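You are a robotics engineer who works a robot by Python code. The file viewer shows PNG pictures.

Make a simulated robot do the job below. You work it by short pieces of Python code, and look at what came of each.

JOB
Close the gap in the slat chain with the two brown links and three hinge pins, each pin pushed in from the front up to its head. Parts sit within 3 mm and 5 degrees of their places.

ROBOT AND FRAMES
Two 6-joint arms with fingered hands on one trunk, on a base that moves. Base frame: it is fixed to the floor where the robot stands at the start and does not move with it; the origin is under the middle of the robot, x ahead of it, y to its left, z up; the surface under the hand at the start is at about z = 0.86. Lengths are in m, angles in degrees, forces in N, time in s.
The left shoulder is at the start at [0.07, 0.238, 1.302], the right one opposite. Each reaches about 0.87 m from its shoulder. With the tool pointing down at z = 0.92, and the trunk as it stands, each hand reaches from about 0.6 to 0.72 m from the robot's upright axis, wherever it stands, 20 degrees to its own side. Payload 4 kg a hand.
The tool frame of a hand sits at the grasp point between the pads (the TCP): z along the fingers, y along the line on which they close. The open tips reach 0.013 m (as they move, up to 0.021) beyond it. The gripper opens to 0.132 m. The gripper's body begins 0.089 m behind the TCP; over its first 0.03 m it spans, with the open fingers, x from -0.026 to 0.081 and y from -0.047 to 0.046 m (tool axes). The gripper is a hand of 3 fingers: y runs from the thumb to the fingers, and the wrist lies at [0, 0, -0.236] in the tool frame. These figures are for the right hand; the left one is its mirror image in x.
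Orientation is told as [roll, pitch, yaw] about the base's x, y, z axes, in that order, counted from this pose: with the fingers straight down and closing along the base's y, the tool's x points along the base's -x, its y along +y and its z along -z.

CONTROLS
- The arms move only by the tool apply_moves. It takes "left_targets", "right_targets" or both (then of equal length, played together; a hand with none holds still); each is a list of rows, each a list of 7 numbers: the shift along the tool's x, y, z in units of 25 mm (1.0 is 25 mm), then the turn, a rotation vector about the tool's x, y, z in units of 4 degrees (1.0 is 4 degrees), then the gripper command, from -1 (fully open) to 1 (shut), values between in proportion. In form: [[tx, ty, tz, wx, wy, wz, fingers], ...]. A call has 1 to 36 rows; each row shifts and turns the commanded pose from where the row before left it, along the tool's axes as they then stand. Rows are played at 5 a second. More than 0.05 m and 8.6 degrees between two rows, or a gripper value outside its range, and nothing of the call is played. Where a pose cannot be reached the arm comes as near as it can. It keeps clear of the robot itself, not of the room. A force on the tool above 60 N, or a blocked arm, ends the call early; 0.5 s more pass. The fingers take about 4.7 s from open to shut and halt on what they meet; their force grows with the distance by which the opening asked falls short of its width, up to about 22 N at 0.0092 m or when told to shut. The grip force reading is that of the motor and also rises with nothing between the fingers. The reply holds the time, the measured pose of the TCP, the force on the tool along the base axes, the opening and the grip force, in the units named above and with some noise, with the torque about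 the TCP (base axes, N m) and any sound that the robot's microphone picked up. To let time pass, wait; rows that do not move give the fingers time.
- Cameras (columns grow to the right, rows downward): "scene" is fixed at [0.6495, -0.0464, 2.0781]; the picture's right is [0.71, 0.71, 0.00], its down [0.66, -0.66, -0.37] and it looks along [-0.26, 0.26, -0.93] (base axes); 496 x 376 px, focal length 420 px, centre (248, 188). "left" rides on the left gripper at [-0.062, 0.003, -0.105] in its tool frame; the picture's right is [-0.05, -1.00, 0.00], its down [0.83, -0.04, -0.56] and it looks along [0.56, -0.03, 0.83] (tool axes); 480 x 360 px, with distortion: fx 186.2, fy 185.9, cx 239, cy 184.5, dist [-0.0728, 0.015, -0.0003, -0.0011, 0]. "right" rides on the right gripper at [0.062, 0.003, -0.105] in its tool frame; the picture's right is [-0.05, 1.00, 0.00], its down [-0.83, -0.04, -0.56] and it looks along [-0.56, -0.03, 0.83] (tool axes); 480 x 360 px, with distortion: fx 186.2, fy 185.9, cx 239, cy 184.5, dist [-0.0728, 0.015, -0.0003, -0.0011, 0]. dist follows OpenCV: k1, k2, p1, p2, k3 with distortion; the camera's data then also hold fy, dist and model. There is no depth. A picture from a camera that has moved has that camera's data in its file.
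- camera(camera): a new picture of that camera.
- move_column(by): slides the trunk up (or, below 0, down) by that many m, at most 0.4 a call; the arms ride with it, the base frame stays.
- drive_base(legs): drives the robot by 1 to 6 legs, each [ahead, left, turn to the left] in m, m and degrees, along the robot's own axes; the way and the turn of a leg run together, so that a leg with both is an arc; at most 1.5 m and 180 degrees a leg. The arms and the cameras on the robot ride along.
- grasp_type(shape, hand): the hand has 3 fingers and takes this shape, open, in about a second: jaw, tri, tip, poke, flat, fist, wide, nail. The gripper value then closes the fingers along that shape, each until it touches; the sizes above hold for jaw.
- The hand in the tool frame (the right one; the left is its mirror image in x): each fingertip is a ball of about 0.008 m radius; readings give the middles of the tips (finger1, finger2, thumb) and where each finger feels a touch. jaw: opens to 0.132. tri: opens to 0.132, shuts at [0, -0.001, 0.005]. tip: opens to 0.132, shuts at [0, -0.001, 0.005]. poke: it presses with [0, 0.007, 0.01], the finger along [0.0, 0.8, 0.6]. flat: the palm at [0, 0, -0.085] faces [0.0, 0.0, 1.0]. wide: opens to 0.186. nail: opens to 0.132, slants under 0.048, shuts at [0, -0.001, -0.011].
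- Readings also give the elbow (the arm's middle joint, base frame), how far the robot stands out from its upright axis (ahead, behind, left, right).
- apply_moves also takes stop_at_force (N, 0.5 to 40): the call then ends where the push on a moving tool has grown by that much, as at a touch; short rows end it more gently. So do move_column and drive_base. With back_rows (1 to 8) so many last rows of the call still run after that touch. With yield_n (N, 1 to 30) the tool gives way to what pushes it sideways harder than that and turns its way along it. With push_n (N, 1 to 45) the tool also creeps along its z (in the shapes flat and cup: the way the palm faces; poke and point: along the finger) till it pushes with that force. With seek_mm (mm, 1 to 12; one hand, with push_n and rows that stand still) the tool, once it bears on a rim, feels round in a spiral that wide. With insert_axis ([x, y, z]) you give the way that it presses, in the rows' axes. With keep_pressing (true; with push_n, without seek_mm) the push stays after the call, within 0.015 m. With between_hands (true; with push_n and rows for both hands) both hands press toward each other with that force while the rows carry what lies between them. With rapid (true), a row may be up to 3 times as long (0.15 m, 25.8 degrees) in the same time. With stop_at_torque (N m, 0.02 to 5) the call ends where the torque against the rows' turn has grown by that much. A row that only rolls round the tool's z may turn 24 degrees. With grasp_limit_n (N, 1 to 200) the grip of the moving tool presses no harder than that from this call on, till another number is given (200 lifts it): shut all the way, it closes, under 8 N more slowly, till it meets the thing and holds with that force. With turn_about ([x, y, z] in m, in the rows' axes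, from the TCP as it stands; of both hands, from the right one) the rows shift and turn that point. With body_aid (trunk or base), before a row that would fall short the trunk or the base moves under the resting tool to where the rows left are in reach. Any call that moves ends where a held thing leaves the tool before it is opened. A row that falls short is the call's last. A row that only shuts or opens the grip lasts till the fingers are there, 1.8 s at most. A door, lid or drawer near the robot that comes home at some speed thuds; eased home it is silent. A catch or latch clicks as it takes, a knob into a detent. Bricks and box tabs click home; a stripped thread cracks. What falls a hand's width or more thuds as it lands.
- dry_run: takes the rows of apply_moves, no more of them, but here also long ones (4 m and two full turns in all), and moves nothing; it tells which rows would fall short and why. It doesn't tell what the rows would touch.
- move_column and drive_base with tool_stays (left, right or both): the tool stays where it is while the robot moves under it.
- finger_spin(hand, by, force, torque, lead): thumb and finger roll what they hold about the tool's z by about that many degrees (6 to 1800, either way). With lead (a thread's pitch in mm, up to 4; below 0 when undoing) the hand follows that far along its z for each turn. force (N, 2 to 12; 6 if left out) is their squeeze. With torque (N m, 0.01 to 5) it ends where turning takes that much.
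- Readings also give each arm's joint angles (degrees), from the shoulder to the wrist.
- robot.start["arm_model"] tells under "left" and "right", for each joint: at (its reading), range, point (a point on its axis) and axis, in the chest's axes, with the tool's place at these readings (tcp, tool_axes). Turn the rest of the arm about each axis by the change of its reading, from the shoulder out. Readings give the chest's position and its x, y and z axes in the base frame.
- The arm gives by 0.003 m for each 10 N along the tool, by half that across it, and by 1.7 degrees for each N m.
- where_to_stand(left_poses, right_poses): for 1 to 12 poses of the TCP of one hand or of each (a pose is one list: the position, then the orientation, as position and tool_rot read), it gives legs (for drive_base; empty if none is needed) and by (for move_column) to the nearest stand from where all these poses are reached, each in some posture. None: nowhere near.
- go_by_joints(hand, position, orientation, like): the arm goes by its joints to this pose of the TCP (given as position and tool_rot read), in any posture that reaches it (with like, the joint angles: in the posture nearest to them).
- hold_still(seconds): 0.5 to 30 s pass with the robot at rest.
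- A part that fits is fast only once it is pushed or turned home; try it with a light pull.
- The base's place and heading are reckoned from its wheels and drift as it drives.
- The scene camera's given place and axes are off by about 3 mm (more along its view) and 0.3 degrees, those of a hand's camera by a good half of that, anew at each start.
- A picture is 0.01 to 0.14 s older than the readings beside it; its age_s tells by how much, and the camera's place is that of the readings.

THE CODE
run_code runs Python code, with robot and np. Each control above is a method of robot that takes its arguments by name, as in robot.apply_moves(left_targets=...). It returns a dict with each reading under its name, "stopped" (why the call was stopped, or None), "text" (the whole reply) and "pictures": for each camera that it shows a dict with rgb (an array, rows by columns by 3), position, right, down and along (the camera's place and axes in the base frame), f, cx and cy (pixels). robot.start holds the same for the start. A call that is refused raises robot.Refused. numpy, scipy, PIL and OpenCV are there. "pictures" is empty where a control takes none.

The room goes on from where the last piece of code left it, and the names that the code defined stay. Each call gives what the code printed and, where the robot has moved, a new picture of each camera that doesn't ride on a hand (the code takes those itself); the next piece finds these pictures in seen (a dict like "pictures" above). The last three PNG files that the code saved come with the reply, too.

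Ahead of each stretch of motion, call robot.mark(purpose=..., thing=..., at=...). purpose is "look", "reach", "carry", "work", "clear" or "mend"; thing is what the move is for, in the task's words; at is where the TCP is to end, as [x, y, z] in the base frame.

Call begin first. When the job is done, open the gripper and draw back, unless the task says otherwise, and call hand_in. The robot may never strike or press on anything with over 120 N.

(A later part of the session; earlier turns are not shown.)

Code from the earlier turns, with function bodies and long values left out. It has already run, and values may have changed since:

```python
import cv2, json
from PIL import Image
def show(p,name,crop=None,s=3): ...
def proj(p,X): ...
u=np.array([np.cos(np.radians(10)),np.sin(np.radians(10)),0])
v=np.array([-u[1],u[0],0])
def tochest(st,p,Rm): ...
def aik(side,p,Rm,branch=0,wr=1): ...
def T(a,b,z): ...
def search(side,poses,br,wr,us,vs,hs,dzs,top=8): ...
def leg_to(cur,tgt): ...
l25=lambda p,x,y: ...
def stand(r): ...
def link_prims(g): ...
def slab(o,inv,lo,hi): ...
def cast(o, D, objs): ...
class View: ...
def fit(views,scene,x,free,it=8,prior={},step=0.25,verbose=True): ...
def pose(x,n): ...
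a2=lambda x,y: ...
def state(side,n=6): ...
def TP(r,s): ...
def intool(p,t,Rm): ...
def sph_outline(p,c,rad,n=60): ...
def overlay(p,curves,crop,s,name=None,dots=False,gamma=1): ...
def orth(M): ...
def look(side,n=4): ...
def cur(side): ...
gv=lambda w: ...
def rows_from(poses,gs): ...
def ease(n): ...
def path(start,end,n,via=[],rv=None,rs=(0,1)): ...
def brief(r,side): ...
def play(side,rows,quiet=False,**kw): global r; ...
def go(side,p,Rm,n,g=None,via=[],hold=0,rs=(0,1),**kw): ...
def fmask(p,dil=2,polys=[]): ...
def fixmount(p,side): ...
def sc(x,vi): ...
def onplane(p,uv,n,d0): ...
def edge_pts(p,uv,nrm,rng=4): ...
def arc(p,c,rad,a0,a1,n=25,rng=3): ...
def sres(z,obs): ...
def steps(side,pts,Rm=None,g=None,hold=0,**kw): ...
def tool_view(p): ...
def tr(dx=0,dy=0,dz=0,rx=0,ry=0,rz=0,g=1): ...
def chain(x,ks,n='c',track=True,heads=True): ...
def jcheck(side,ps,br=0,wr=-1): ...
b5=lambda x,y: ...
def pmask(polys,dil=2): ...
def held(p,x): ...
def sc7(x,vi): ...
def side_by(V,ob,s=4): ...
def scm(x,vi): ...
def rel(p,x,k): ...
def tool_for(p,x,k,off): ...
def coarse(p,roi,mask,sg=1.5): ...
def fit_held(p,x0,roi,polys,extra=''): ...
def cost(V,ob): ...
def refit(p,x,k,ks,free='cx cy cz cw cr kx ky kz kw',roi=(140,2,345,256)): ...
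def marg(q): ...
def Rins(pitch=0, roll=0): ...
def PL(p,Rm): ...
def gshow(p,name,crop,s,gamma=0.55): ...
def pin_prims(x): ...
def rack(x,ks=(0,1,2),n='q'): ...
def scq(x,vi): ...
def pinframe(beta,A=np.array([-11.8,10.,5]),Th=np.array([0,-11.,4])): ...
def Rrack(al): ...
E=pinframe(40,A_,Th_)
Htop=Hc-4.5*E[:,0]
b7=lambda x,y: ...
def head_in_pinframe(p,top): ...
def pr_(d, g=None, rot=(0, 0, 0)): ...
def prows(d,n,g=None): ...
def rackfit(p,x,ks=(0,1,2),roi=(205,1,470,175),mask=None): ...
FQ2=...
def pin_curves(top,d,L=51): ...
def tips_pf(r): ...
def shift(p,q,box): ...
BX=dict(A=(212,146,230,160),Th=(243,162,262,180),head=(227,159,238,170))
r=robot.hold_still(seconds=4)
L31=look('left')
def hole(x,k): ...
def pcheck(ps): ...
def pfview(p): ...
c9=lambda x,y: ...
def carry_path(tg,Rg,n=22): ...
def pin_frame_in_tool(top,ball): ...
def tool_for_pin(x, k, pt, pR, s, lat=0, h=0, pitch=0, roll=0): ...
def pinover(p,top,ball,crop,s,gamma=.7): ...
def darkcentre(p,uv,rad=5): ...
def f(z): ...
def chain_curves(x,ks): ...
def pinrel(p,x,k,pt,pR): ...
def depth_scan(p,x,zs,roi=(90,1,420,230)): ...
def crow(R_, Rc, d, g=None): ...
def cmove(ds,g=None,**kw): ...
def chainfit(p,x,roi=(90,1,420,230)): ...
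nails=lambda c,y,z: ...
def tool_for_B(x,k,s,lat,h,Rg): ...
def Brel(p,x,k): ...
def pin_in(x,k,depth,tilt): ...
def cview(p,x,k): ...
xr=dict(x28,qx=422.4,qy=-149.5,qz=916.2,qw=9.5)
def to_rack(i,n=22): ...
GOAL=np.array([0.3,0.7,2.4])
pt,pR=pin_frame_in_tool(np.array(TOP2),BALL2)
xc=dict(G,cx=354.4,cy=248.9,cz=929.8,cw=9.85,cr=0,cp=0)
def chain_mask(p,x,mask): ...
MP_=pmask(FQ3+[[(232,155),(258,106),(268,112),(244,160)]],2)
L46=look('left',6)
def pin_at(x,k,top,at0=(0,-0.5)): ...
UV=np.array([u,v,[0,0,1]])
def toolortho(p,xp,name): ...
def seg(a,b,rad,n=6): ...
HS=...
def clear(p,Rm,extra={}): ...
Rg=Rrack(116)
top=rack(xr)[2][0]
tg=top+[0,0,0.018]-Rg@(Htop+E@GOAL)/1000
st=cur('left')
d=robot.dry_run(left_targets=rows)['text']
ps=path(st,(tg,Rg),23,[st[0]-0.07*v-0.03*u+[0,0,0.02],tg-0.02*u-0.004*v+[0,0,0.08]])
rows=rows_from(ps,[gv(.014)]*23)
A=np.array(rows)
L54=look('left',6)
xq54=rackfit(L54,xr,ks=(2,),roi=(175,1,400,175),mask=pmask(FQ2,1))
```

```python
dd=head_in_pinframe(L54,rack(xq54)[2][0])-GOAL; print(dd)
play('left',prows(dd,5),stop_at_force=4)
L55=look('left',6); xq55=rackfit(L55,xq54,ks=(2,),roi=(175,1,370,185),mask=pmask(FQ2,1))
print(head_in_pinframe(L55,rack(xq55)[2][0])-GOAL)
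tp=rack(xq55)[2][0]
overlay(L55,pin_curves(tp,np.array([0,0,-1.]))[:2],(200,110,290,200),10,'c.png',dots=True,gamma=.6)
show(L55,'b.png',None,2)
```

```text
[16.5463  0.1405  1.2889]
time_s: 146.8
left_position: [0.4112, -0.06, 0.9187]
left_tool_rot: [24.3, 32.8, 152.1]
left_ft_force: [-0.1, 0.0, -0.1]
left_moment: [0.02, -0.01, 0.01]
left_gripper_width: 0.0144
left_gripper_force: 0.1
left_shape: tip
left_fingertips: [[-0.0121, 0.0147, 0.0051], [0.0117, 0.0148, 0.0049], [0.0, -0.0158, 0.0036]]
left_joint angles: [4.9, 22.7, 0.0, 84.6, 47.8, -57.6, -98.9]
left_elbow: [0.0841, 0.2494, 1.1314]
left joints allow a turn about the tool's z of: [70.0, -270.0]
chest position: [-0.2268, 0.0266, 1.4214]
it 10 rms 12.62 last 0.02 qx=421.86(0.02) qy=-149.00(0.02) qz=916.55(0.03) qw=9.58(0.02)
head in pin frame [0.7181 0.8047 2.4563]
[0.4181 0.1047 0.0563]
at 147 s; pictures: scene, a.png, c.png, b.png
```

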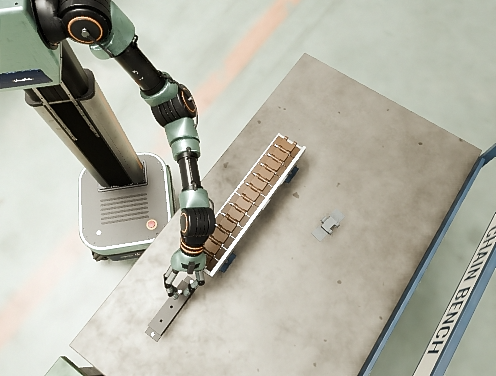

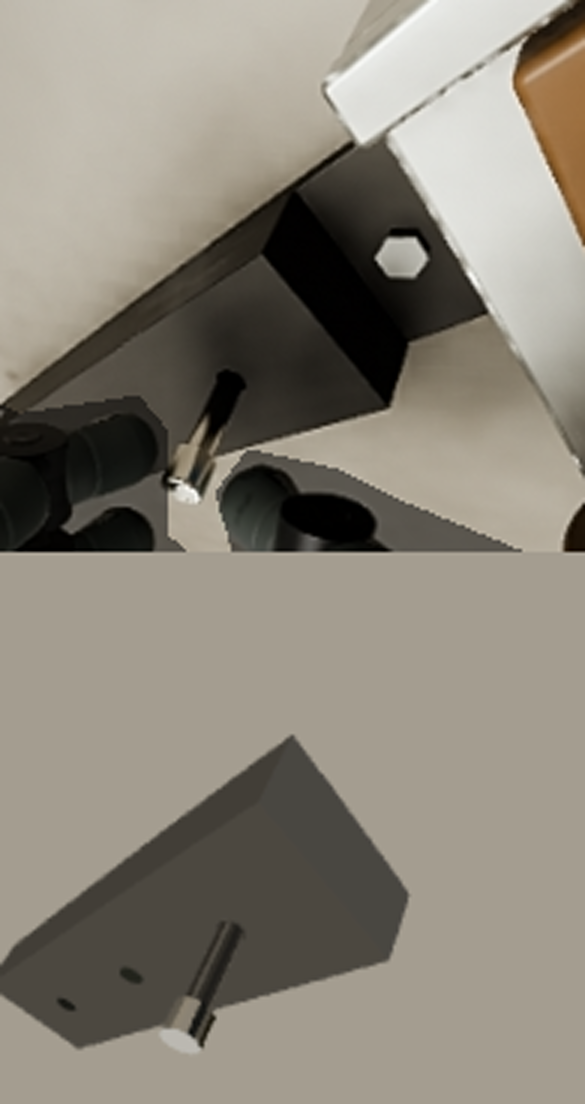

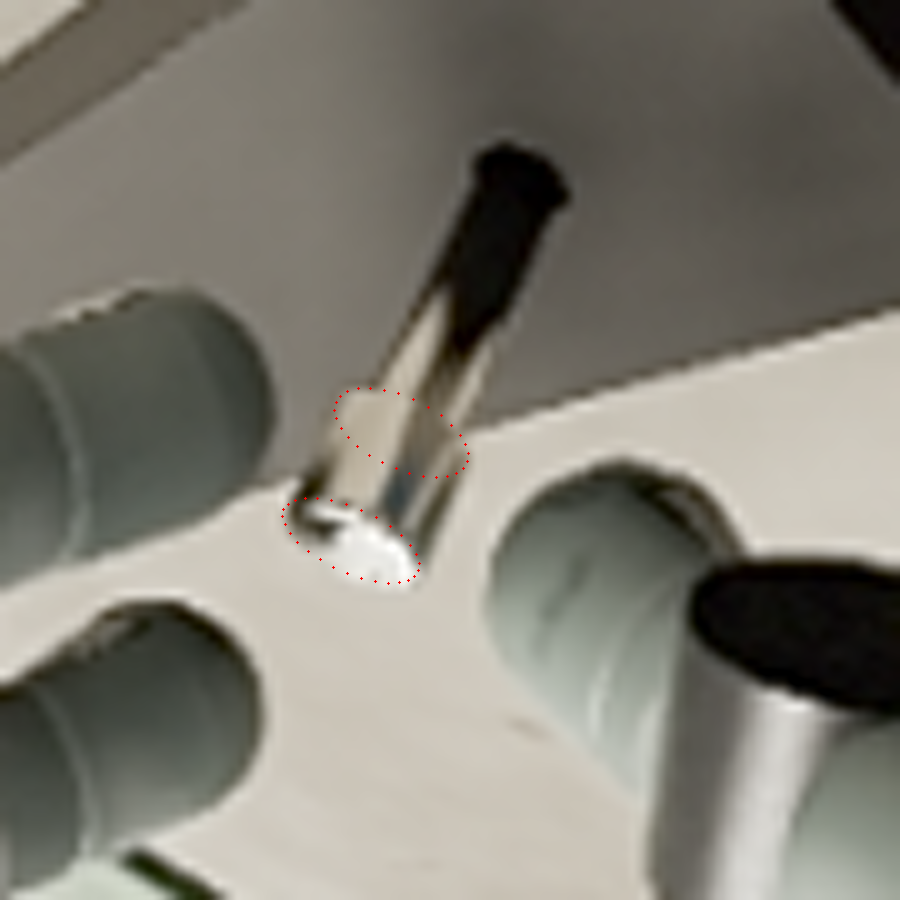

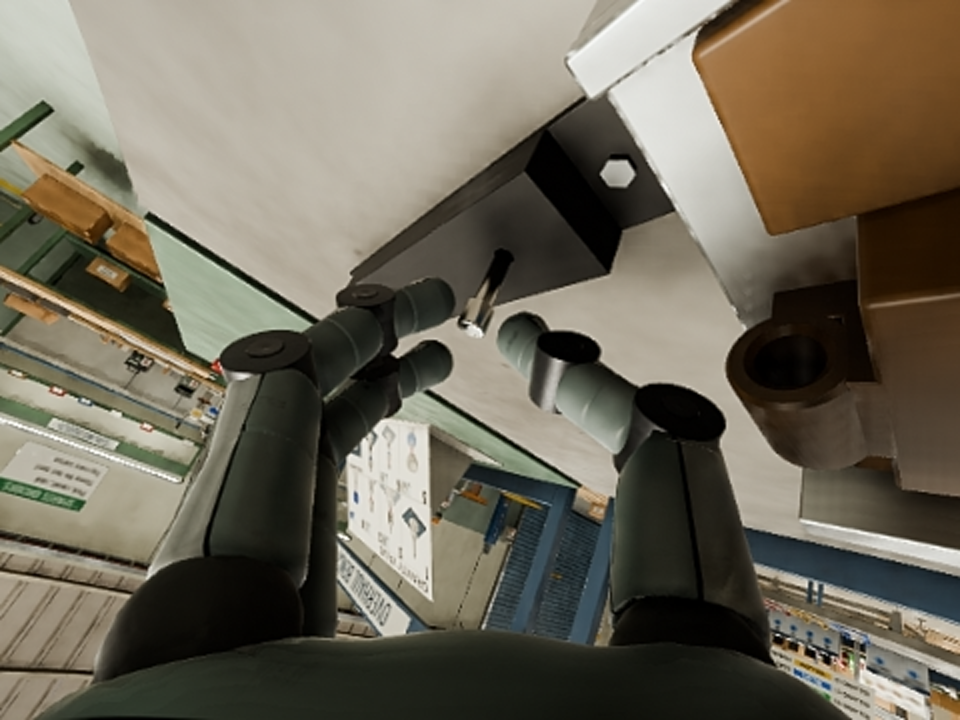

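```python
print({k:round(float(a),2) for k,a in xq55.items()})
for LL,xx in ((L54,xq54),(L55,xq55)):
    p0,R0=pose(xx,'q')
    cs=np.array([[a*(xx['qW']+2.5),b,-xx['qh']] for a,b in ((-1,-xx['qe']-3),(1,-xx['qe']-3),(1,90+xx['qe']+2.5),(-1,90+xx['qe']+2.5))])/1000
    m=np.zeros((360,480),np.uint8);cv2.fillPoly(m,[np.round(proj(LL,p0+cs@R0.T)).astype(np.int32)],1)
    m=cv2.dilate(m,np.ones((3,3),np.uint8))
    pm=pmask(FQ2,1); print(pm.dtype,pm[10,10],pm[300,150])
    mk=(m>0)&(pm>0) if pm[10,10] else ~((m>0)&~(pm>0))
    V=View(LL,(175,30,330,185),mk,hp=3,ss=5)
    for fr in ('qx qy qz qw','qx qy qz qw qe'):
        x_=fit([V],lambda x,vi:rack(x,(2,)),xx,fr.split(),it=12);print('   ',head_in_pinframe(LL,rack(x_)[2][0]))
```

```text
{'W': 41.28, 'Ls': 18.23, 't': 3.9, 'Bw': 21.1, 'Bl': 11.62, 'H': 13.6, 'Kc': 9.3, 'Ko': 10.42, 'r': 6.35, 'hz': 10.0, 'Nl': 14.5, 'Wn': 22.0, 'P': 38.1, 'rb': 3.5, 'hl': 8.4, 'hr': 4.76, 'w0': 42.1, 'w1': 51.9, 'wh': 16.0, 'f0': 42.25, 'f1': 46.2, 'fh': 3.0, 'qx': 421.86, 'qy': -149.0, 'qz': 916.55, 'qw': 9.58, 'qs': 45.0, 'qh': 31.69, 'qb': 3.63, 'qW': 22.13, 'qe': 29.22, 'pr': 3.18, 'ox': -1.12, 'oy': 0.3, 'qr': 0.0, 'qp': 0.0}
bool True False
it 11 rms 4.55 last 0.03 qx=423.59(0.03) qy=-149.70(0.03) qz=914.82(0.04) qw=9.86(0.02)
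    [17.2373  0.5992  3.3253]
it 11 rms 4.44 last 0.11 qx=423.94(0.03) qy=-150.36(0.04) qz=914.44(0.04) qw=9.83(0.02) qe=29.73(0.04)
    [17.6183  0.5433  2.5613]
bool True False
it 11 rms 3.69 last 0.02 qx=421.71(0.05) qy=-149.34(0.04) qz=916.07(0.05) qw=9.29(0.03)
    [1.1939 0.6511 2.0843]
it 11 rms 3.61 last 0.04 qx=422.50(0.05) qy=-150.14(0.06) qz=915.50(0.04) qw=9.36(0.03) qe=29.68(0.05)
    [1.7669 0.4004 1.0561]
at 147 s; pictures: none, as the robot has not moved
```

```python
g=gv(.002)
play('left',[pr_([0.8,-0.05,-0.35]),tr(g=g),tr(g=g),tr(g=g),tr(g=g)],grasp_limit_n=7)
tips_pf(r)
L56=look('left',6); xq56=rackfit(L56,xq55,ks=(2,),roi=(175,1,370,150),mask=pmask(FQ2,8))
show(L56,'b.png',(200,110,290,200),10)
```

```text
time_s: 148.6
left_position: [0.4123, -0.0615, 0.9169]
left_tool_rot: [24.3, 32.8, 152.1]
left_ft_force: [0.0, 0.2, 0.4]
left_mean force: [-0.04, -0.1, 0.33]
left_moment: [0.01, 0.0, -0.01]
left_gripper_width: 0.0
left_gripper_force: 7.3
left_shape: tip
left_fingertips: [[-0.0113, 0.0102, 0.0063], [0.0122, 0.0027, 0.0033], [-0.0003, -0.0085, 0.0044]]
left_touch: [[-0.0089, 0.006, 0.0054], -, [-0.0036, -0.0024, 0.0036]]
left_joint angles: [5.1, 22.5, 0.0, 84.2, 47.7, -57.5, -99.1]
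left_elbow: [0.0833, 0.2457, 1.1307]
left joints allow a turn about the tool's z of: [70.0, -270.0]
chest position: [-0.2268, 0.0265, 1.4214]
left_fingertips [array([ 0.7, 11.5,  1.3]), array([-11.8,  -6.7, -10.1]), array([ -0.3, -10.2,   1.6])]
left_touch [array([0.1, 6.7, 1.7]), None, array([-1.2, -3.3,  2.2])]
it 11 rms 13.03 last 0.02 qx=422.17(0.03) qy=-149.24(0.02) qz=916.43(0.04) qw=9.69(0.02)
head in pin frame [-0.2686  1.0275  3.5435]
at 149 s; pictures: scene, a.png, b.png
```

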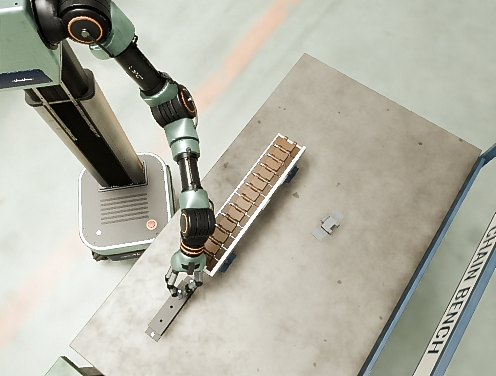

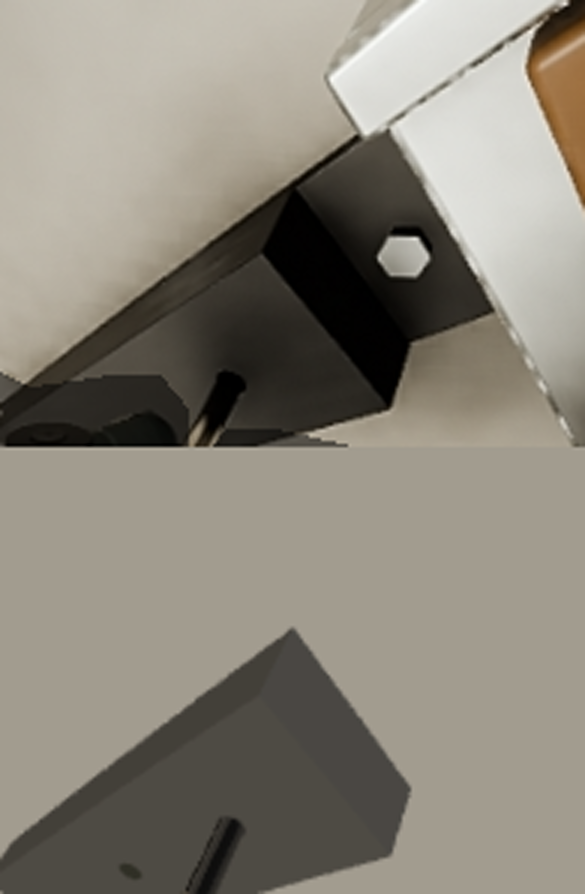

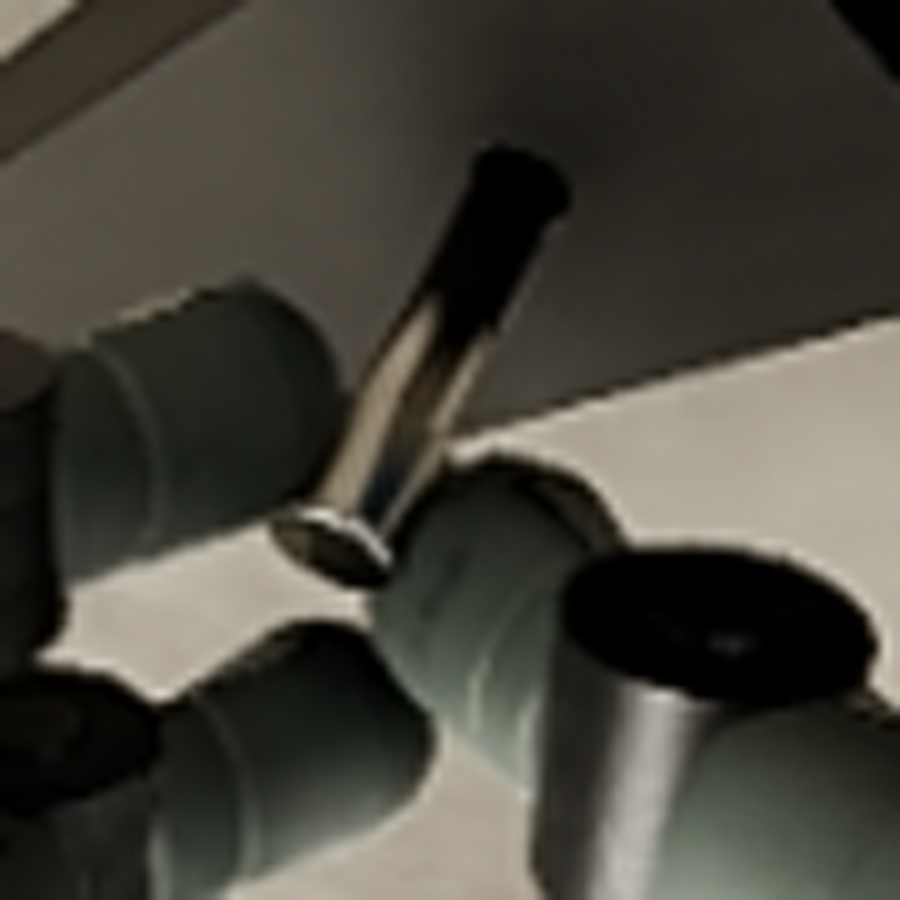

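```python
print(BX)
ims=[]
for LL in (L31,L46,L56):
    im=LL['rgb'][110:200,200:290]; im=255*(np.clip(im/np.percentile(im,98),0,1))**.55
    im=cv2.resize(im.astype(np.uint8),None,fx=6,fy=6,interpolation=cv2.INTER_CUBIC)
    for a in range(0,540,30):
        for b in range(0,540,30): cv2.circle(im,(a,b),1,(255,0,0),-1)
    ims.append(im)
Image.fromarray(np.hstack(ims)).save('a.png')
```

```text
{'A': (212, 146, 230, 160), 'Th': (243, 162, 262, 180), 'head': (227, 159, 238, 170)}
at 149 s; pictures: a.png
```

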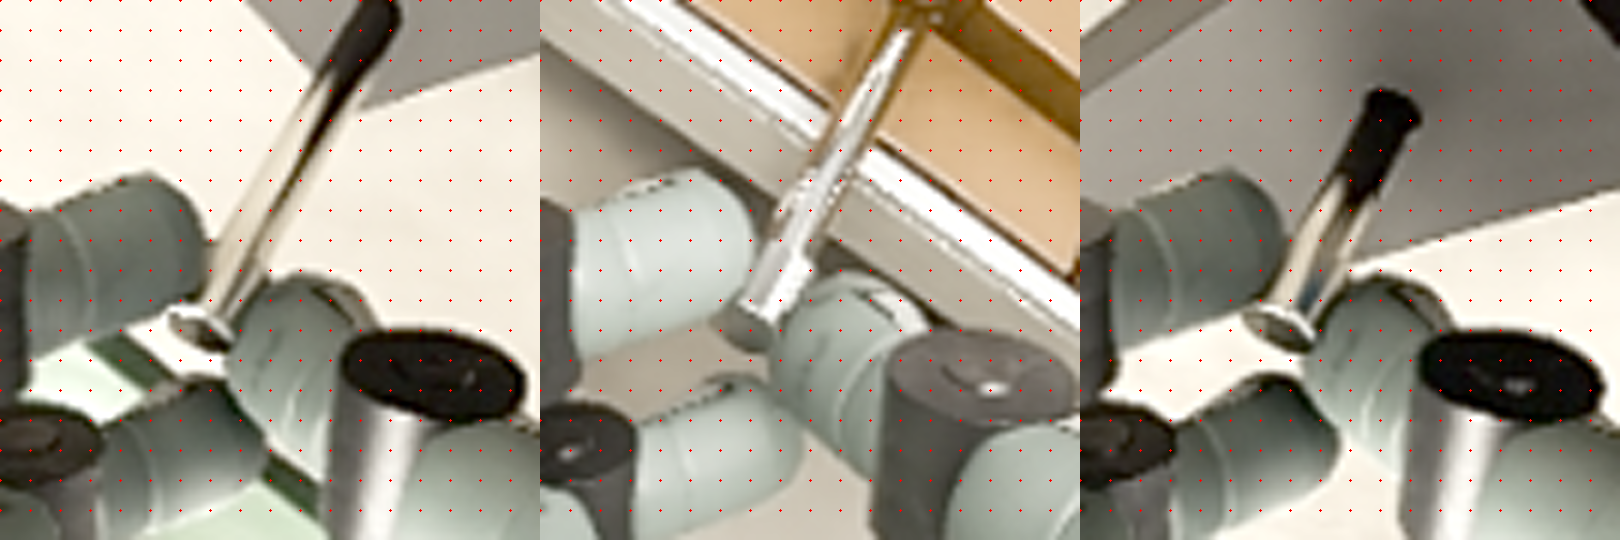

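```python
tg0,_=tool_for_pin(xc,0,pt,pR,-4,0,0.6,pitch=0.5)
robot.mark(purpose='carry',thing='third hinge pin',at=list(map(float,tg0)))
play('left',prows([-29,0,0],9)); tips_pf(r)
L57=look('left',8)
print('ball',shift(L31,L57,(255,105,270,118)),'head',shift(L31,L57,BX['head']),'A',shift(L31,L57,BX['A']),'Th',shift(L31,L57,BX['Th']))
Image.fromarray(np.hstack([pinover(LL,[0.4,0.95,1.7],[49.1,-1.7,2.0],(215,95,285,180),10) for LL in (L31,L57)])).save('a.png')
```

```text
time_s: 150.8
left_position: [0.4129, -0.0597, 0.948]
left_tool_rot: [24.3, 32.8, 152.1]
left_ft_force: [-0.2, -0.1, -0.4]
left_moment: [0.02, 0.02, -0.01]
left_gripper_width: 0.0
left_gripper_force: 7.3
left_shape: tip
left_fingertips: [[-0.0113, 0.0102, 0.0063], [0.0122, 0.0027, 0.0033], [-0.0003, -0.0085, 0.0044]]
left_touch: [[-0.0085, 0.0066, 0.0057], -, [-0.0035, -0.0027, 0.0033]]
left_joint angles: [4.8, 24.5, 0.0, 89.4, 47.5, -60.8, -94.8]
left_elbow: [0.0888, 0.2561, 1.1327]
left joints allow a turn about the tool's z of: [70.0, -260.0]
chest position: [-0.2267, 0.0266, 1.4214]
left_fingertips [array([ 0.7, 11.5,  1.3]), array([-11.8,  -6.7, -10.1]), array([ -0.3, -10.2,   1.6])]
left_touch [array([-0.1,  7. ,  1. ]), None, array([-1.4, -3.6,  2.5])]
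ball [0.26 1.3 ] head [-0.72 -0.5 ] A [ 0.15 -0.87] Th [-0.5   0.24]
at 151 s; pictures: scene, a.png
```

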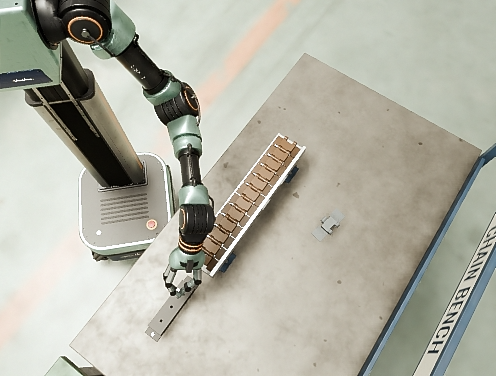

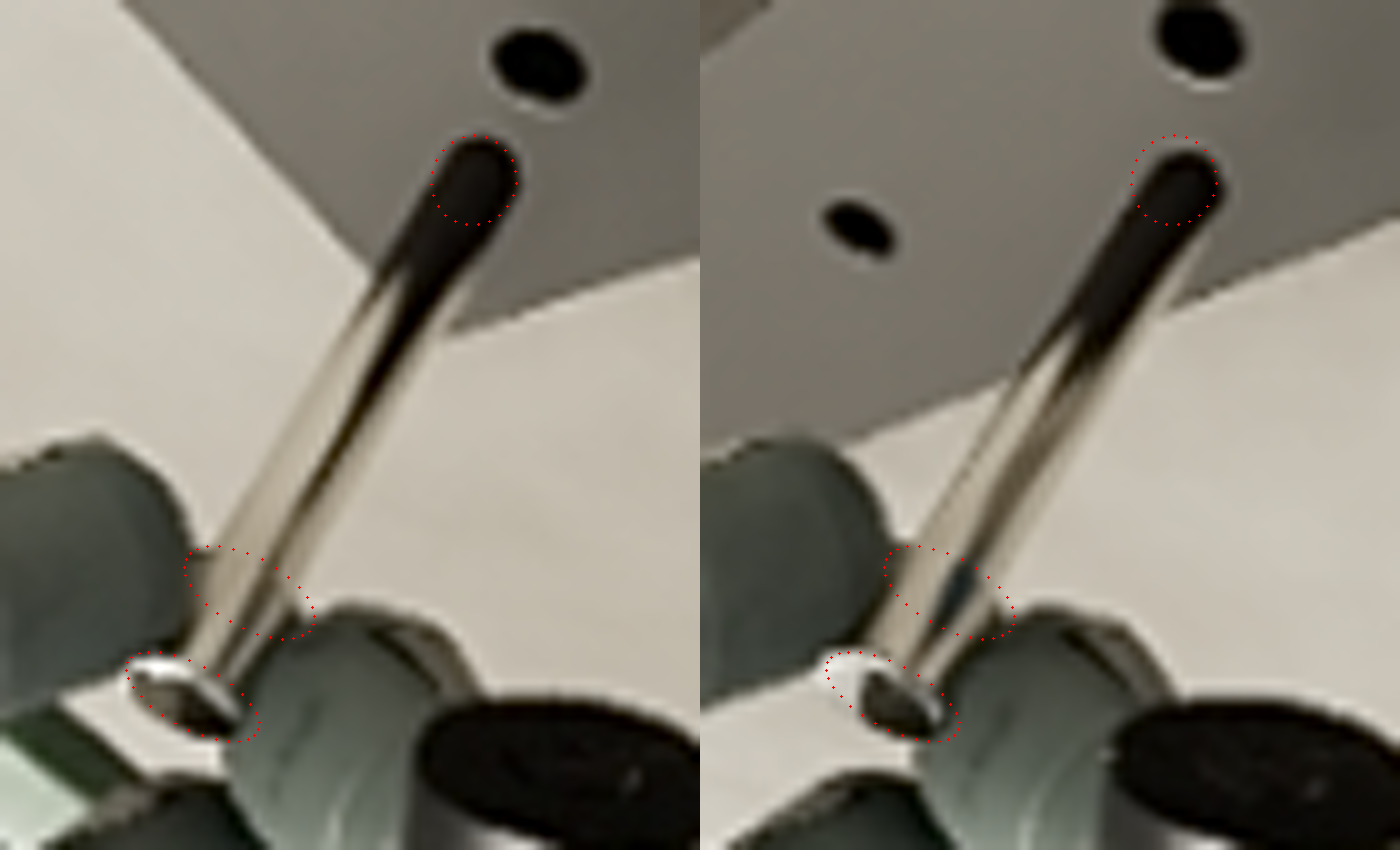

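```python
q=pfview(L57)
P=lambda a:proj(q,np.array([a])/1000)[0]
T0=np.array([0.4,0.95,1.7]);B0=np.array([49.1,-1.7,2.0])
for nm,a in (('top',T0),('ball',B0)): print(nm,P(a),np.array([P(a+e)-P(a) for e in np.eye(3)]).T.round(2).tolist())
xq57=rackfit(L57,xq56,ks=(5,),roi=(175,1,370,140),mask=pmask(FQ2+[[(225,150),(256,106),(272,108),(268,124),(245,160)]],2)) if False else None
mk=pmask(list(FQ2)+[[(225,150),(256,107),(272,108),(268,124),(245,160)]],1)
for nm,LL,i in (('L31',L31,0),('L57',L57,2)):
    V=View(LL,(175,1,370,140),mk,hp=3,ss=5)
    x_=fit([coarse(LL,(175,1,370,140),mk)],lambda x,vi:rack(x,()),xr,'qx qy qz qw'.split(),it=15,step=.7,verbose=False)
    x_=fit([V],lambda x,vi:rack(x,()),x_,'qx qy qz qw'.split(),it=12)
    tp=rack(x_)[i][0];print(nm,'slot top',head_in_pinframe(LL,tp),'hole',head_in_pinframe(LL,tp-[0,0,x_['qh']/1000]))
for box in [(255,107,270,118),(254,107,270,122)]: print(shift(L31,L57,box))
ims=[]
for LL in (L31,L57):
    im=pinover(LL,T0,B0,(222,143,252,175),24,gamma=.9); ims.append(im)
Image.fromarray(np.hstack(ims)).save('a.png')
```

```text
top [233.7639 164.3023] [[0.59, -1.32, 0.57], [-1.27, -0.77, -0.45]]
ball [261.8574 112.5854] [[0.43, -1.09, 0.67], [-0.94, -0.76, -0.71]]
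it 11 rms 8.37 last 0.01 qx=421.78(0.02) qy=-149.99(0.03) qz=917.25(0.02) qw=9.46(0.02)
L31 slot top [30.1635 -2.0493  2.4897] hole [61.858  -2.1013  2.5255]
it 8 rms 10.97 last 0.02 qx=421.45(0.02) qy=-149.99(0.02) qz=916.14(0.03) qw=9.64(0.02)
L57 slot top [29.6119  1.495   3.3733] hole [61.3065  1.4235  3.3363]
[0.26 1.28]
[0.22 1.08]
at 151 s; pictures: a.png
```

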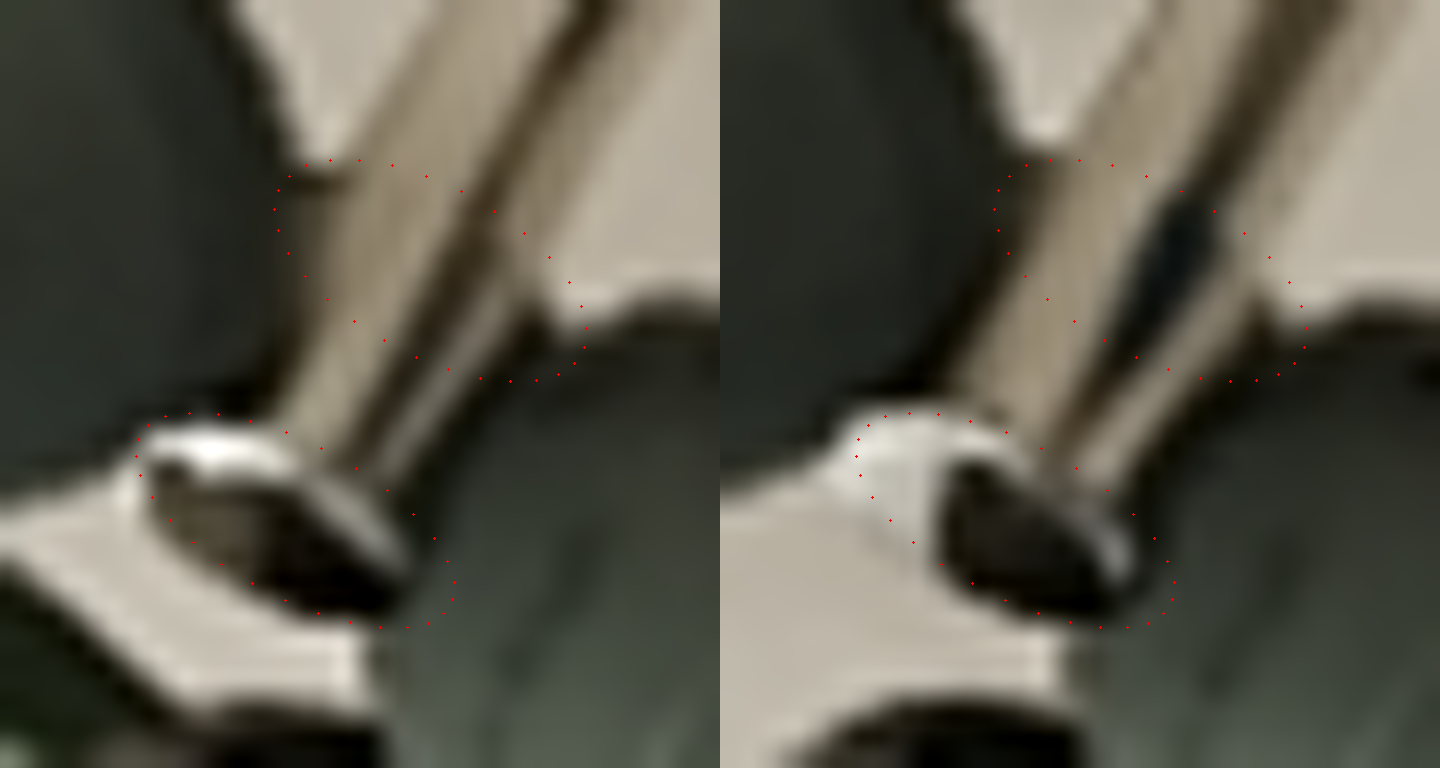

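```python
TOP3=np.array([0.5,1.4,1.7]);BALL3=np.array([49.1,-2.5,1.05])
pt,pR=pin_frame_in_tool(TOP3,BALL3)
Image.fromarray(pinover(L57,TOP3,BALL3,(215,95,285,180),10)).save('a.png')
PIN={'pin':seg(pt*1000,pt*1000+pR[:,0]*49,4.5)}
tg,Rg=tool_for_pin(xc,0,pt,pR,-24,0,3,pitch=0.5)
st=cur('left')
ps=path(st,(tg,Rg),22,[st[0]-0.04*u+[0,0,0.09],tg-0.10*v-0.03*u+[0,0,0.04]])
for a in ps: print(np.round(UV@a[0],3),clear(*a,PIN))
rows=rows_from(ps,[g]*22)
A=np.array(rows);print(np.linalg.norm(A[:,:3],axis=1).max()*25,np.linalg.norm(A[:,3:6],axis=1).max()*4)
print(robot.dry_run(left_targets=rows)['text'])
```

```text
[ 0.395 -0.132  0.948] {'thumb': 18.2, 'fA': 63.3, 'fB': 80.7, 'palm': 39.5, 'cam': 37.1, 'pin': 75.1}
[ 0.394 -0.132  0.95 ] {'thumb': 20.0, 'fA': 65.0, 'fB': 82.4, 'palm': 42.2, 'cam': 39.2, 'pin': 74.6}
[ 0.392 -0.131  0.954] {'thumb': 24.8, 'fA': 68.7, 'fB': 85.5, 'palm': 49.2, 'cam': 44.8, 'pin': 72.9}
[ 0.388 -0.13   0.961] {'thumb': 32.6, 'fA': 68.9, 'fB': 86.9, 'palm': 60.0, 'cam': 53.8, 'pin': 69.6}
[ 0.383 -0.127  0.969] {'thumb': 42.6, 'fA': 68.1, 'fB': 86.7, 'palm': 73.8, 'cam': 65.6, 'pin': 63.5}
[ 0.375 -0.12   0.978] {'thumb': 51.8, 'fA': 62.2, 'fB': 82.7, 'palm': 89.6, 'cam': 79.6, 'pin': 53.6}
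[ 0.366 -0.109  0.986] {'thumb': 52.7, 'fA': 54.0, 'fB': 74.9, 'palm': 105.7, 'cam': 94.5, 'pin': 38.9}
[ 0.356 -0.094  0.992] {'thumb': 47.4, 'fA': 46.4, 'fB': 65.7, 'palm': 119.0, 'cam': 107.6, 'pin': 21.5}
[ 0.346 -0.077  0.995] {'thumb': 42.5, 'fA': 42.6, 'fB': 57.2, 'palm': 129.1, 'cam': 118.9, 'pin': 3.5}
[ 0.336 -0.058  0.997] {'thumb': 41.2, 'fA': 45.7, 'fB': 52.4, 'palm': 136.5, 'cam': 128.4, 'pin': 4.8}
[ 0.327 -0.037  0.996] {'thumb': 44.3, 'fA': 50.3, 'fB': 54.0, 'palm': 142.5, 'cam': 136.4, 'pin': 9.7}
[ 0.318 -0.014  0.994] {'thumb': 47.2, 'fA': 53.2, 'fB': 56.2, 'palm': 147.1, 'cam': 142.9, 'pin': 14.2}
[0.309 0.01  0.991] {'thumb': 49.8, 'fA': 55.4, 'fB': 58.3, 'palm': 149.8, 'cam': 148.0, 'pin': 17.9}
[0.302 0.035 0.986] {'thumb': 52.1, 'fA': 56.9, 'fB': 60.2, 'palm': 151.2, 'cam': 151.7, 'pin': 20.7}
[0.296 0.059 0.981] {'thumb': 51.7, 'fA': 57.6, 'fB': 61.6, 'palm': 150.3, 'cam': 154.2, 'pin': 21.8}
[0.291 0.084 0.974] {'thumb': 50.4, 'fA': 57.3, 'fB': 62.4, 'palm': 149.0, 'cam': 155.4, 'pin': 20.6}
[0.288 0.108 0.967] {'thumb': 48.6, 'fA': 55.9, 'fB': 62.2, 'palm': 146.3, 'cam': 155.2, 'pin': 18.6}
[0.287 0.131 0.96 ] {'thumb': 46.0, 'fA': 53.1, 'fB': 60.9, 'palm': 142.4, 'cam': 153.4, 'pin': 15.5}
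[0.288 0.149 0.954] {'thumb': 43.1, 'fA': 49.7, 'fB': 58.8, 'palm': 138.9, 'cam': 150.4, 'pin': 12.2}
[0.289 0.163 0.949] {'thumb': 40.2, 'fA': 46.1, 'fB': 56.3, 'palm': 136.0, 'cam': 147.4, 'pin': 9.1}
[0.291 0.172 0.946] {'thumb': 37.8, 'fA': 43.1, 'fB': 53.9, 'palm': 133.7, 'cam': 144.8, 'pin': 6.7}
[0.292 0.177 0.944] {'thumb': 36.2, 'fA': 41.0, 'fB': 52.1, 'palm': 132.2, 'cam': 143.1, 'pin': 5.2}
[0.293 0.179 0.943] {'thumb': 35.6, 'fA': 40.1, 'fB': 51.3, 'palm': 131.7, 'cam': 142.4, 'pin': 4.7}
26.093246602663722 7.5997212222064086
every row is in reach
left fingertips at the last pose, as now bent (base frame): [[0.261, 0.246, 0.943], [0.254, 0.225, 0.931], [0.265, 0.224, 0.943]]
at 151 s; pictures: scene, a.png
```

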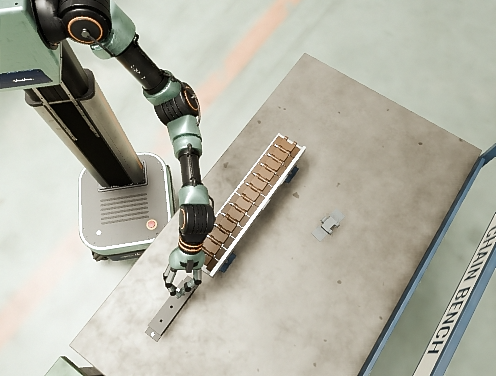

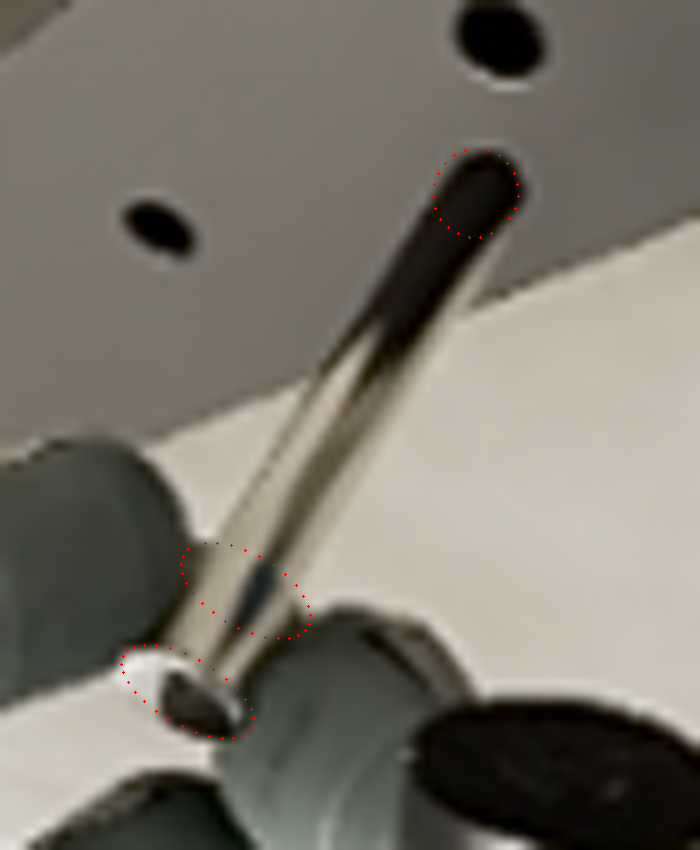

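```python
ps=path(st,(tg,Rg),22,[st[0]-0.045*u+[0,0,0.125],tg-0.10*v-0.03*u+[0,0,0.04]])
cl=[min(clear(*a,PIN).values()) for a in ps];print(cl)
rows=rows_from(ps,[g]*22)
d=robot.dry_run(left_targets=rows)['text'];print(d)
assert d.startswith('every row') and min(cl[:17])>14
play('left',rows); tips_pf(r)
MI=MP_; L58=look('left',8); x58=chainfit(L58,xc); pinrel(L58,x58,0,pt,pR)
Image.fromarray(pinover(L58,TOP3,BALL3,(205,60,325,180),7)).save('a.png')
show(L58,'b.png',None,2)
```

```text
[18.2, 20.4, 26.6, 36.6, 49.7, 53.6, 39.1, 24.9, 16.7, 20.3, 23.7, 26.0, 27.4, 27.8, 27.6, 25.8, 21.8, 17.2, 12.9, 9.4, 6.7, 5.2, 4.7]
every row is in reach
left fingertips at the last pose, as now bent (base frame): [[0.261, 0.246, 0.943], [0.254, 0.225, 0.931], [0.265, 0.224, 0.943]]
time_s: 155.6
left_position: [0.2596, 0.2288, 0.9418]
left_tool_rot: [-29.1, -43.1, 56.7]
left_ft_force: [0.6, 0.8, 0.3]
left_moment: [-0.03, -0.02, -0.01]
left_gripper_width: 0.0
left_gripper_force: 7.1
left_shape: tip
left_fingertips: [[-0.0116, 0.0095, 0.0064], [0.0122, 0.0027, 0.0033], [0.0005, -0.0095, 0.004]]
left_touch: [[-0.0094, 0.0048, 0.0048], -, [-0.0036, -0.0038, 0.0043]]
left_joint angles: [-46.9, 23.0, 0.0, 124.4, -36.6, -62.9, -156.1]
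left_elbow: [-0.1173, 0.396, 1.2]
left joints allow a turn about the tool's z of: [10.0, -320.0]
chest position: [-0.2283, 0.0279, 1.4218]
left_fingertips [array([ 1.1, 11.1,  1.6]), array([-11.8,  -6.7, -10.1]), array([ -0.7, -11.5,   1.7])]
left_touch [array([0.3, 5.9, 2.8]), None, array([-0.2, -4.5,  2.3])]
it 7 rms 9.35 last 0.01 cx=353.74(0.01) cy=248.46(0.01) cz=929.02(0.01) cw=9.96(0.01) cr=0.17(0.01)
tip [-22.7559   1.4731   2.0334] headtop [-74.5545   1.6637   2.3604] rpy [-0.0271  0.3617 -0.2109]
  tips [array([-70.2,  11.7,   2.3]), array([-81.7,  -7. ,  -9.5]), array([-70.3, -10.9,   2.4])] F [0.7 0.7 0.3]
at 156 s; pictures: scene, a.png, b.png
```

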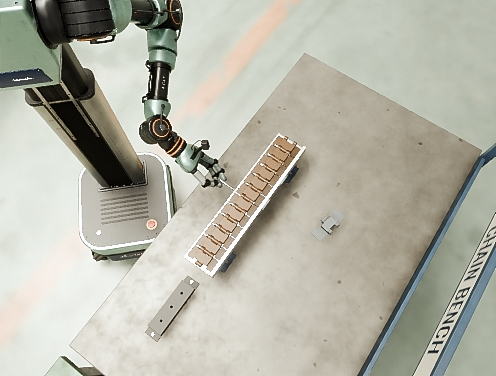

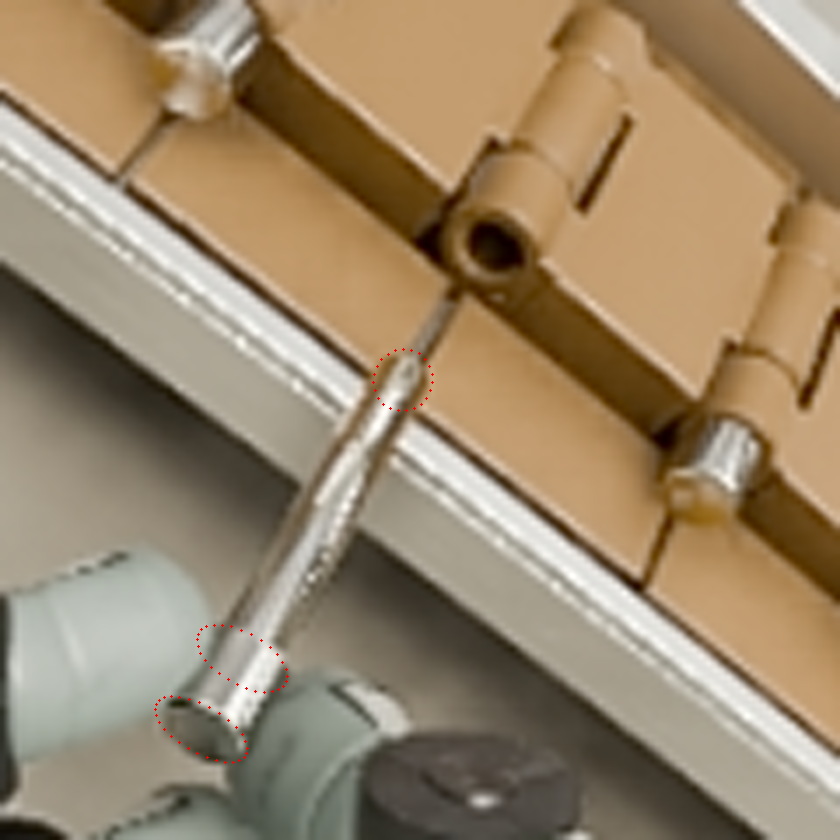

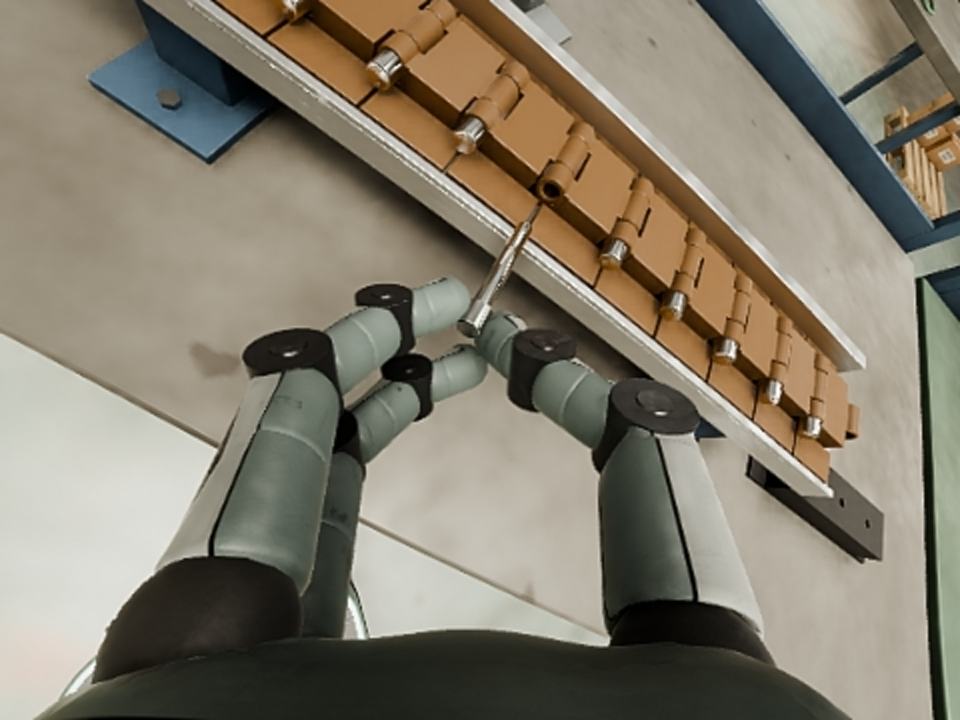

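```python
dv=np.array([18.7,-1.7,-1.4])
cmove([dv*s for s in np.diff(ease(5))])
L59=look('left',8); x59=chainfit(L59,x58); pinrel(L59,x59,0,pt,pR)
hp,Rc_=hole(x59,0)
ang=np.linspace(0,2*np.pi,30)
bore=hp+(np.c_[0*ang,np.cos(ang),np.sin(ang)]*0.0035)@Rc_.T
topw=L59['t']+L59['R']@pt;dw=L59['R']@pR[:,0]
overlay(L59,[bore,sph_outline(L59,topw+dw*0.0487,0.003175,24)]+pin_curves(topw,dw)[:2],(215,70,315,180),8,'a.png',dots=True,gamma=.7)
show(L59,'b.png',(215,70,315,180),8)
```

```text
time_s: 157.0
left_position: [0.2769, 0.2293, 0.9414]
left_tool_rot: [-29.1, -43.1, 56.7]
left_ft_force: [0.1, 0.7, -0.7]
left_moment: [-0.02, -0.02, -0.01]
left_gripper_width: 0.0
left_gripper_force: 6.5
left_shape: tip
left_fingertips: [[-0.0116, 0.0095, 0.0064], [0.0122, 0.0027, 0.0033], [0.0005, -0.0095, 0.004]]
left_touch: [[-0.0088, 0.0048, 0.0043], -, [-0.0051, -0.0031, 0.0047]]
left_joint angles: [-44.5, 25.9, 0.0, 123.0, -33.6, -64.0, -155.8]
left_elbow: [-0.0956, 0.4034, 1.1938]
left joints allow a turn about the tool's z of: [10.0, -320.0]
chest position: [-0.2281, 0.0279, 1.4218]
it 4 rms 9.21 last 0.02 cx=354.66(0.01) cy=249.31(0.01) cz=930.48(0.01) cw=9.84(0.01) cr=0.12(0.01)
tip [-4.7616 -1.4856  2.0224] headtop [-56.5602  -1.4172   2.3881] rpy [-0.0267  0.4045 -0.0757]
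  tips [array([-52.2,   8.6,   2.4]), array([-63.6, -10.1,  -9.5]), array([-52.3, -14. ,   2.4])] F [ 0.2  0.7 -0.7]
at 157 s; pictures: scene, a.png, b.png
```

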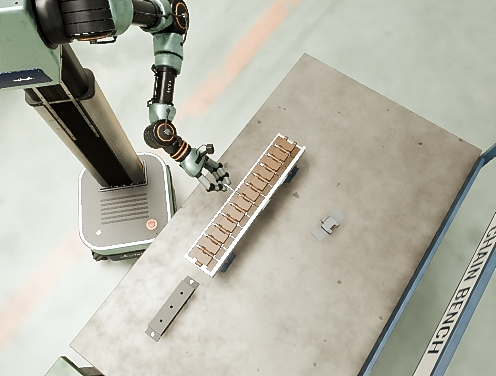

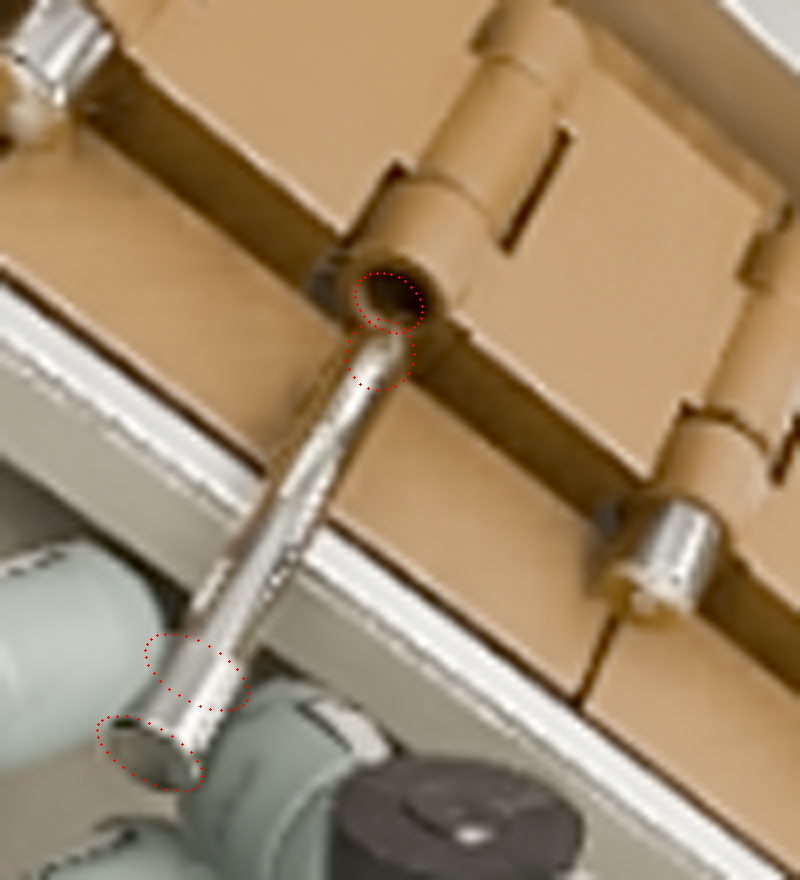

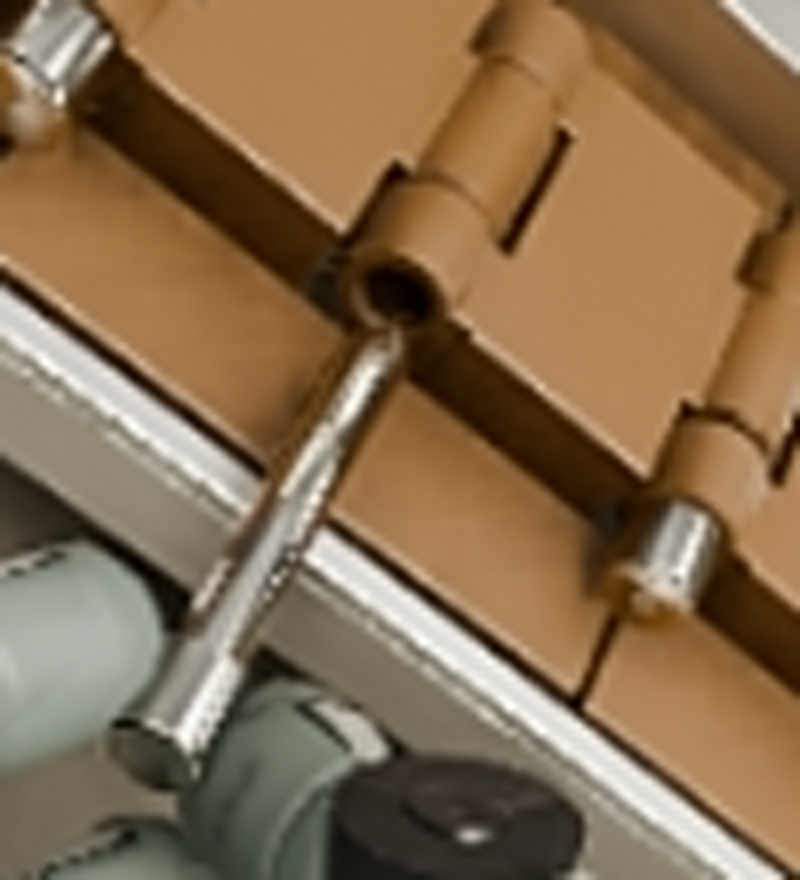

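```python
robot.mark(purpose='work',thing='third hinge pin',at=list(map(float,L59['t']+Rc_@np.array([0.019,0.0012,-0.0014]))))
cmove([[1.8,0.6,-0.8],[1.8,0.5,-0.6]],stop_at_force=2.5)
L60=look('left',8); x60=chainfit(L60,x59); pinrel(L60,x60,0,pt,pR)
def aim(Lx,xx,name='a.png'):
    hp,Rc_=hole(xx,0);bore=hp+(np.c_[0*ang,np.cos(ang),np.sin(ang)]*0.0035)@Rc_.T
    topw=Lx['t']+Lx['R']@pt;dw=Lx['R']@pR[:,0]
    a=overlay(Lx,[bore,sph_outline(Lx,topw+dw*0.0487,0.003175,24)]+pin_curves(topw,dw)[:2],(215,70,315,180),8,dots=True,gamma=.7)
    b=overlay(Lx,[],(215,70,315,180),8)
    Image.fromarray(np.hstack([a,b])).save(name)
aim(L60,x60)
```

```text
time_s: 157.9
left_position: [0.2797, 0.2318, 0.9407]
left_tool_rot: [-29.1, -43.1, 56.7]
left_ft_force: [-0.3, 0.1, -0.3]
left_moment: [0.01, 0.02, 0.02]
left_gripper_width: 0.0
left_gripper_force: 7.1
left_shape: tip
left_fingertips: [[-0.0116, 0.0095, 0.0064], [0.0122, 0.0027, 0.0033], [0.0005, -0.0095, 0.004]]
left_touch: [[-0.0089, 0.0051, 0.0054], -, [-0.0044, -0.0032, 0.0052]]
left_joint angles: [-44.2, 26.9, 0.0, 122.4, -33.0, -63.9, -155.3]
left_elbow: [-0.0933, 0.3984, 1.195]
left joints allow a turn about the tool's z of: [10.0, -320.0]
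chest position: [-0.2279, 0.028, 1.4218]
it 2 rms 9.33 last 0.02 cx=354.35(0.01) cy=248.47(0.01) cz=929.51(0.01) cw=9.80(0.01) cr=0.01(0.01)
tip [-0.6872 -0.1893  0.5627] headtop [-52.4857  -0.1384   0.9566] rpy [-0.0094  0.4357 -0.0563]
  tips [array([-48.1,   9.9,   0.9]), array([-59.6,  -8.8, -10.9]), array([-48.2, -12.7,   1. ])] F [-0.3  0.1 -0.3]
at 158 s; pictures: scene, a.png
```

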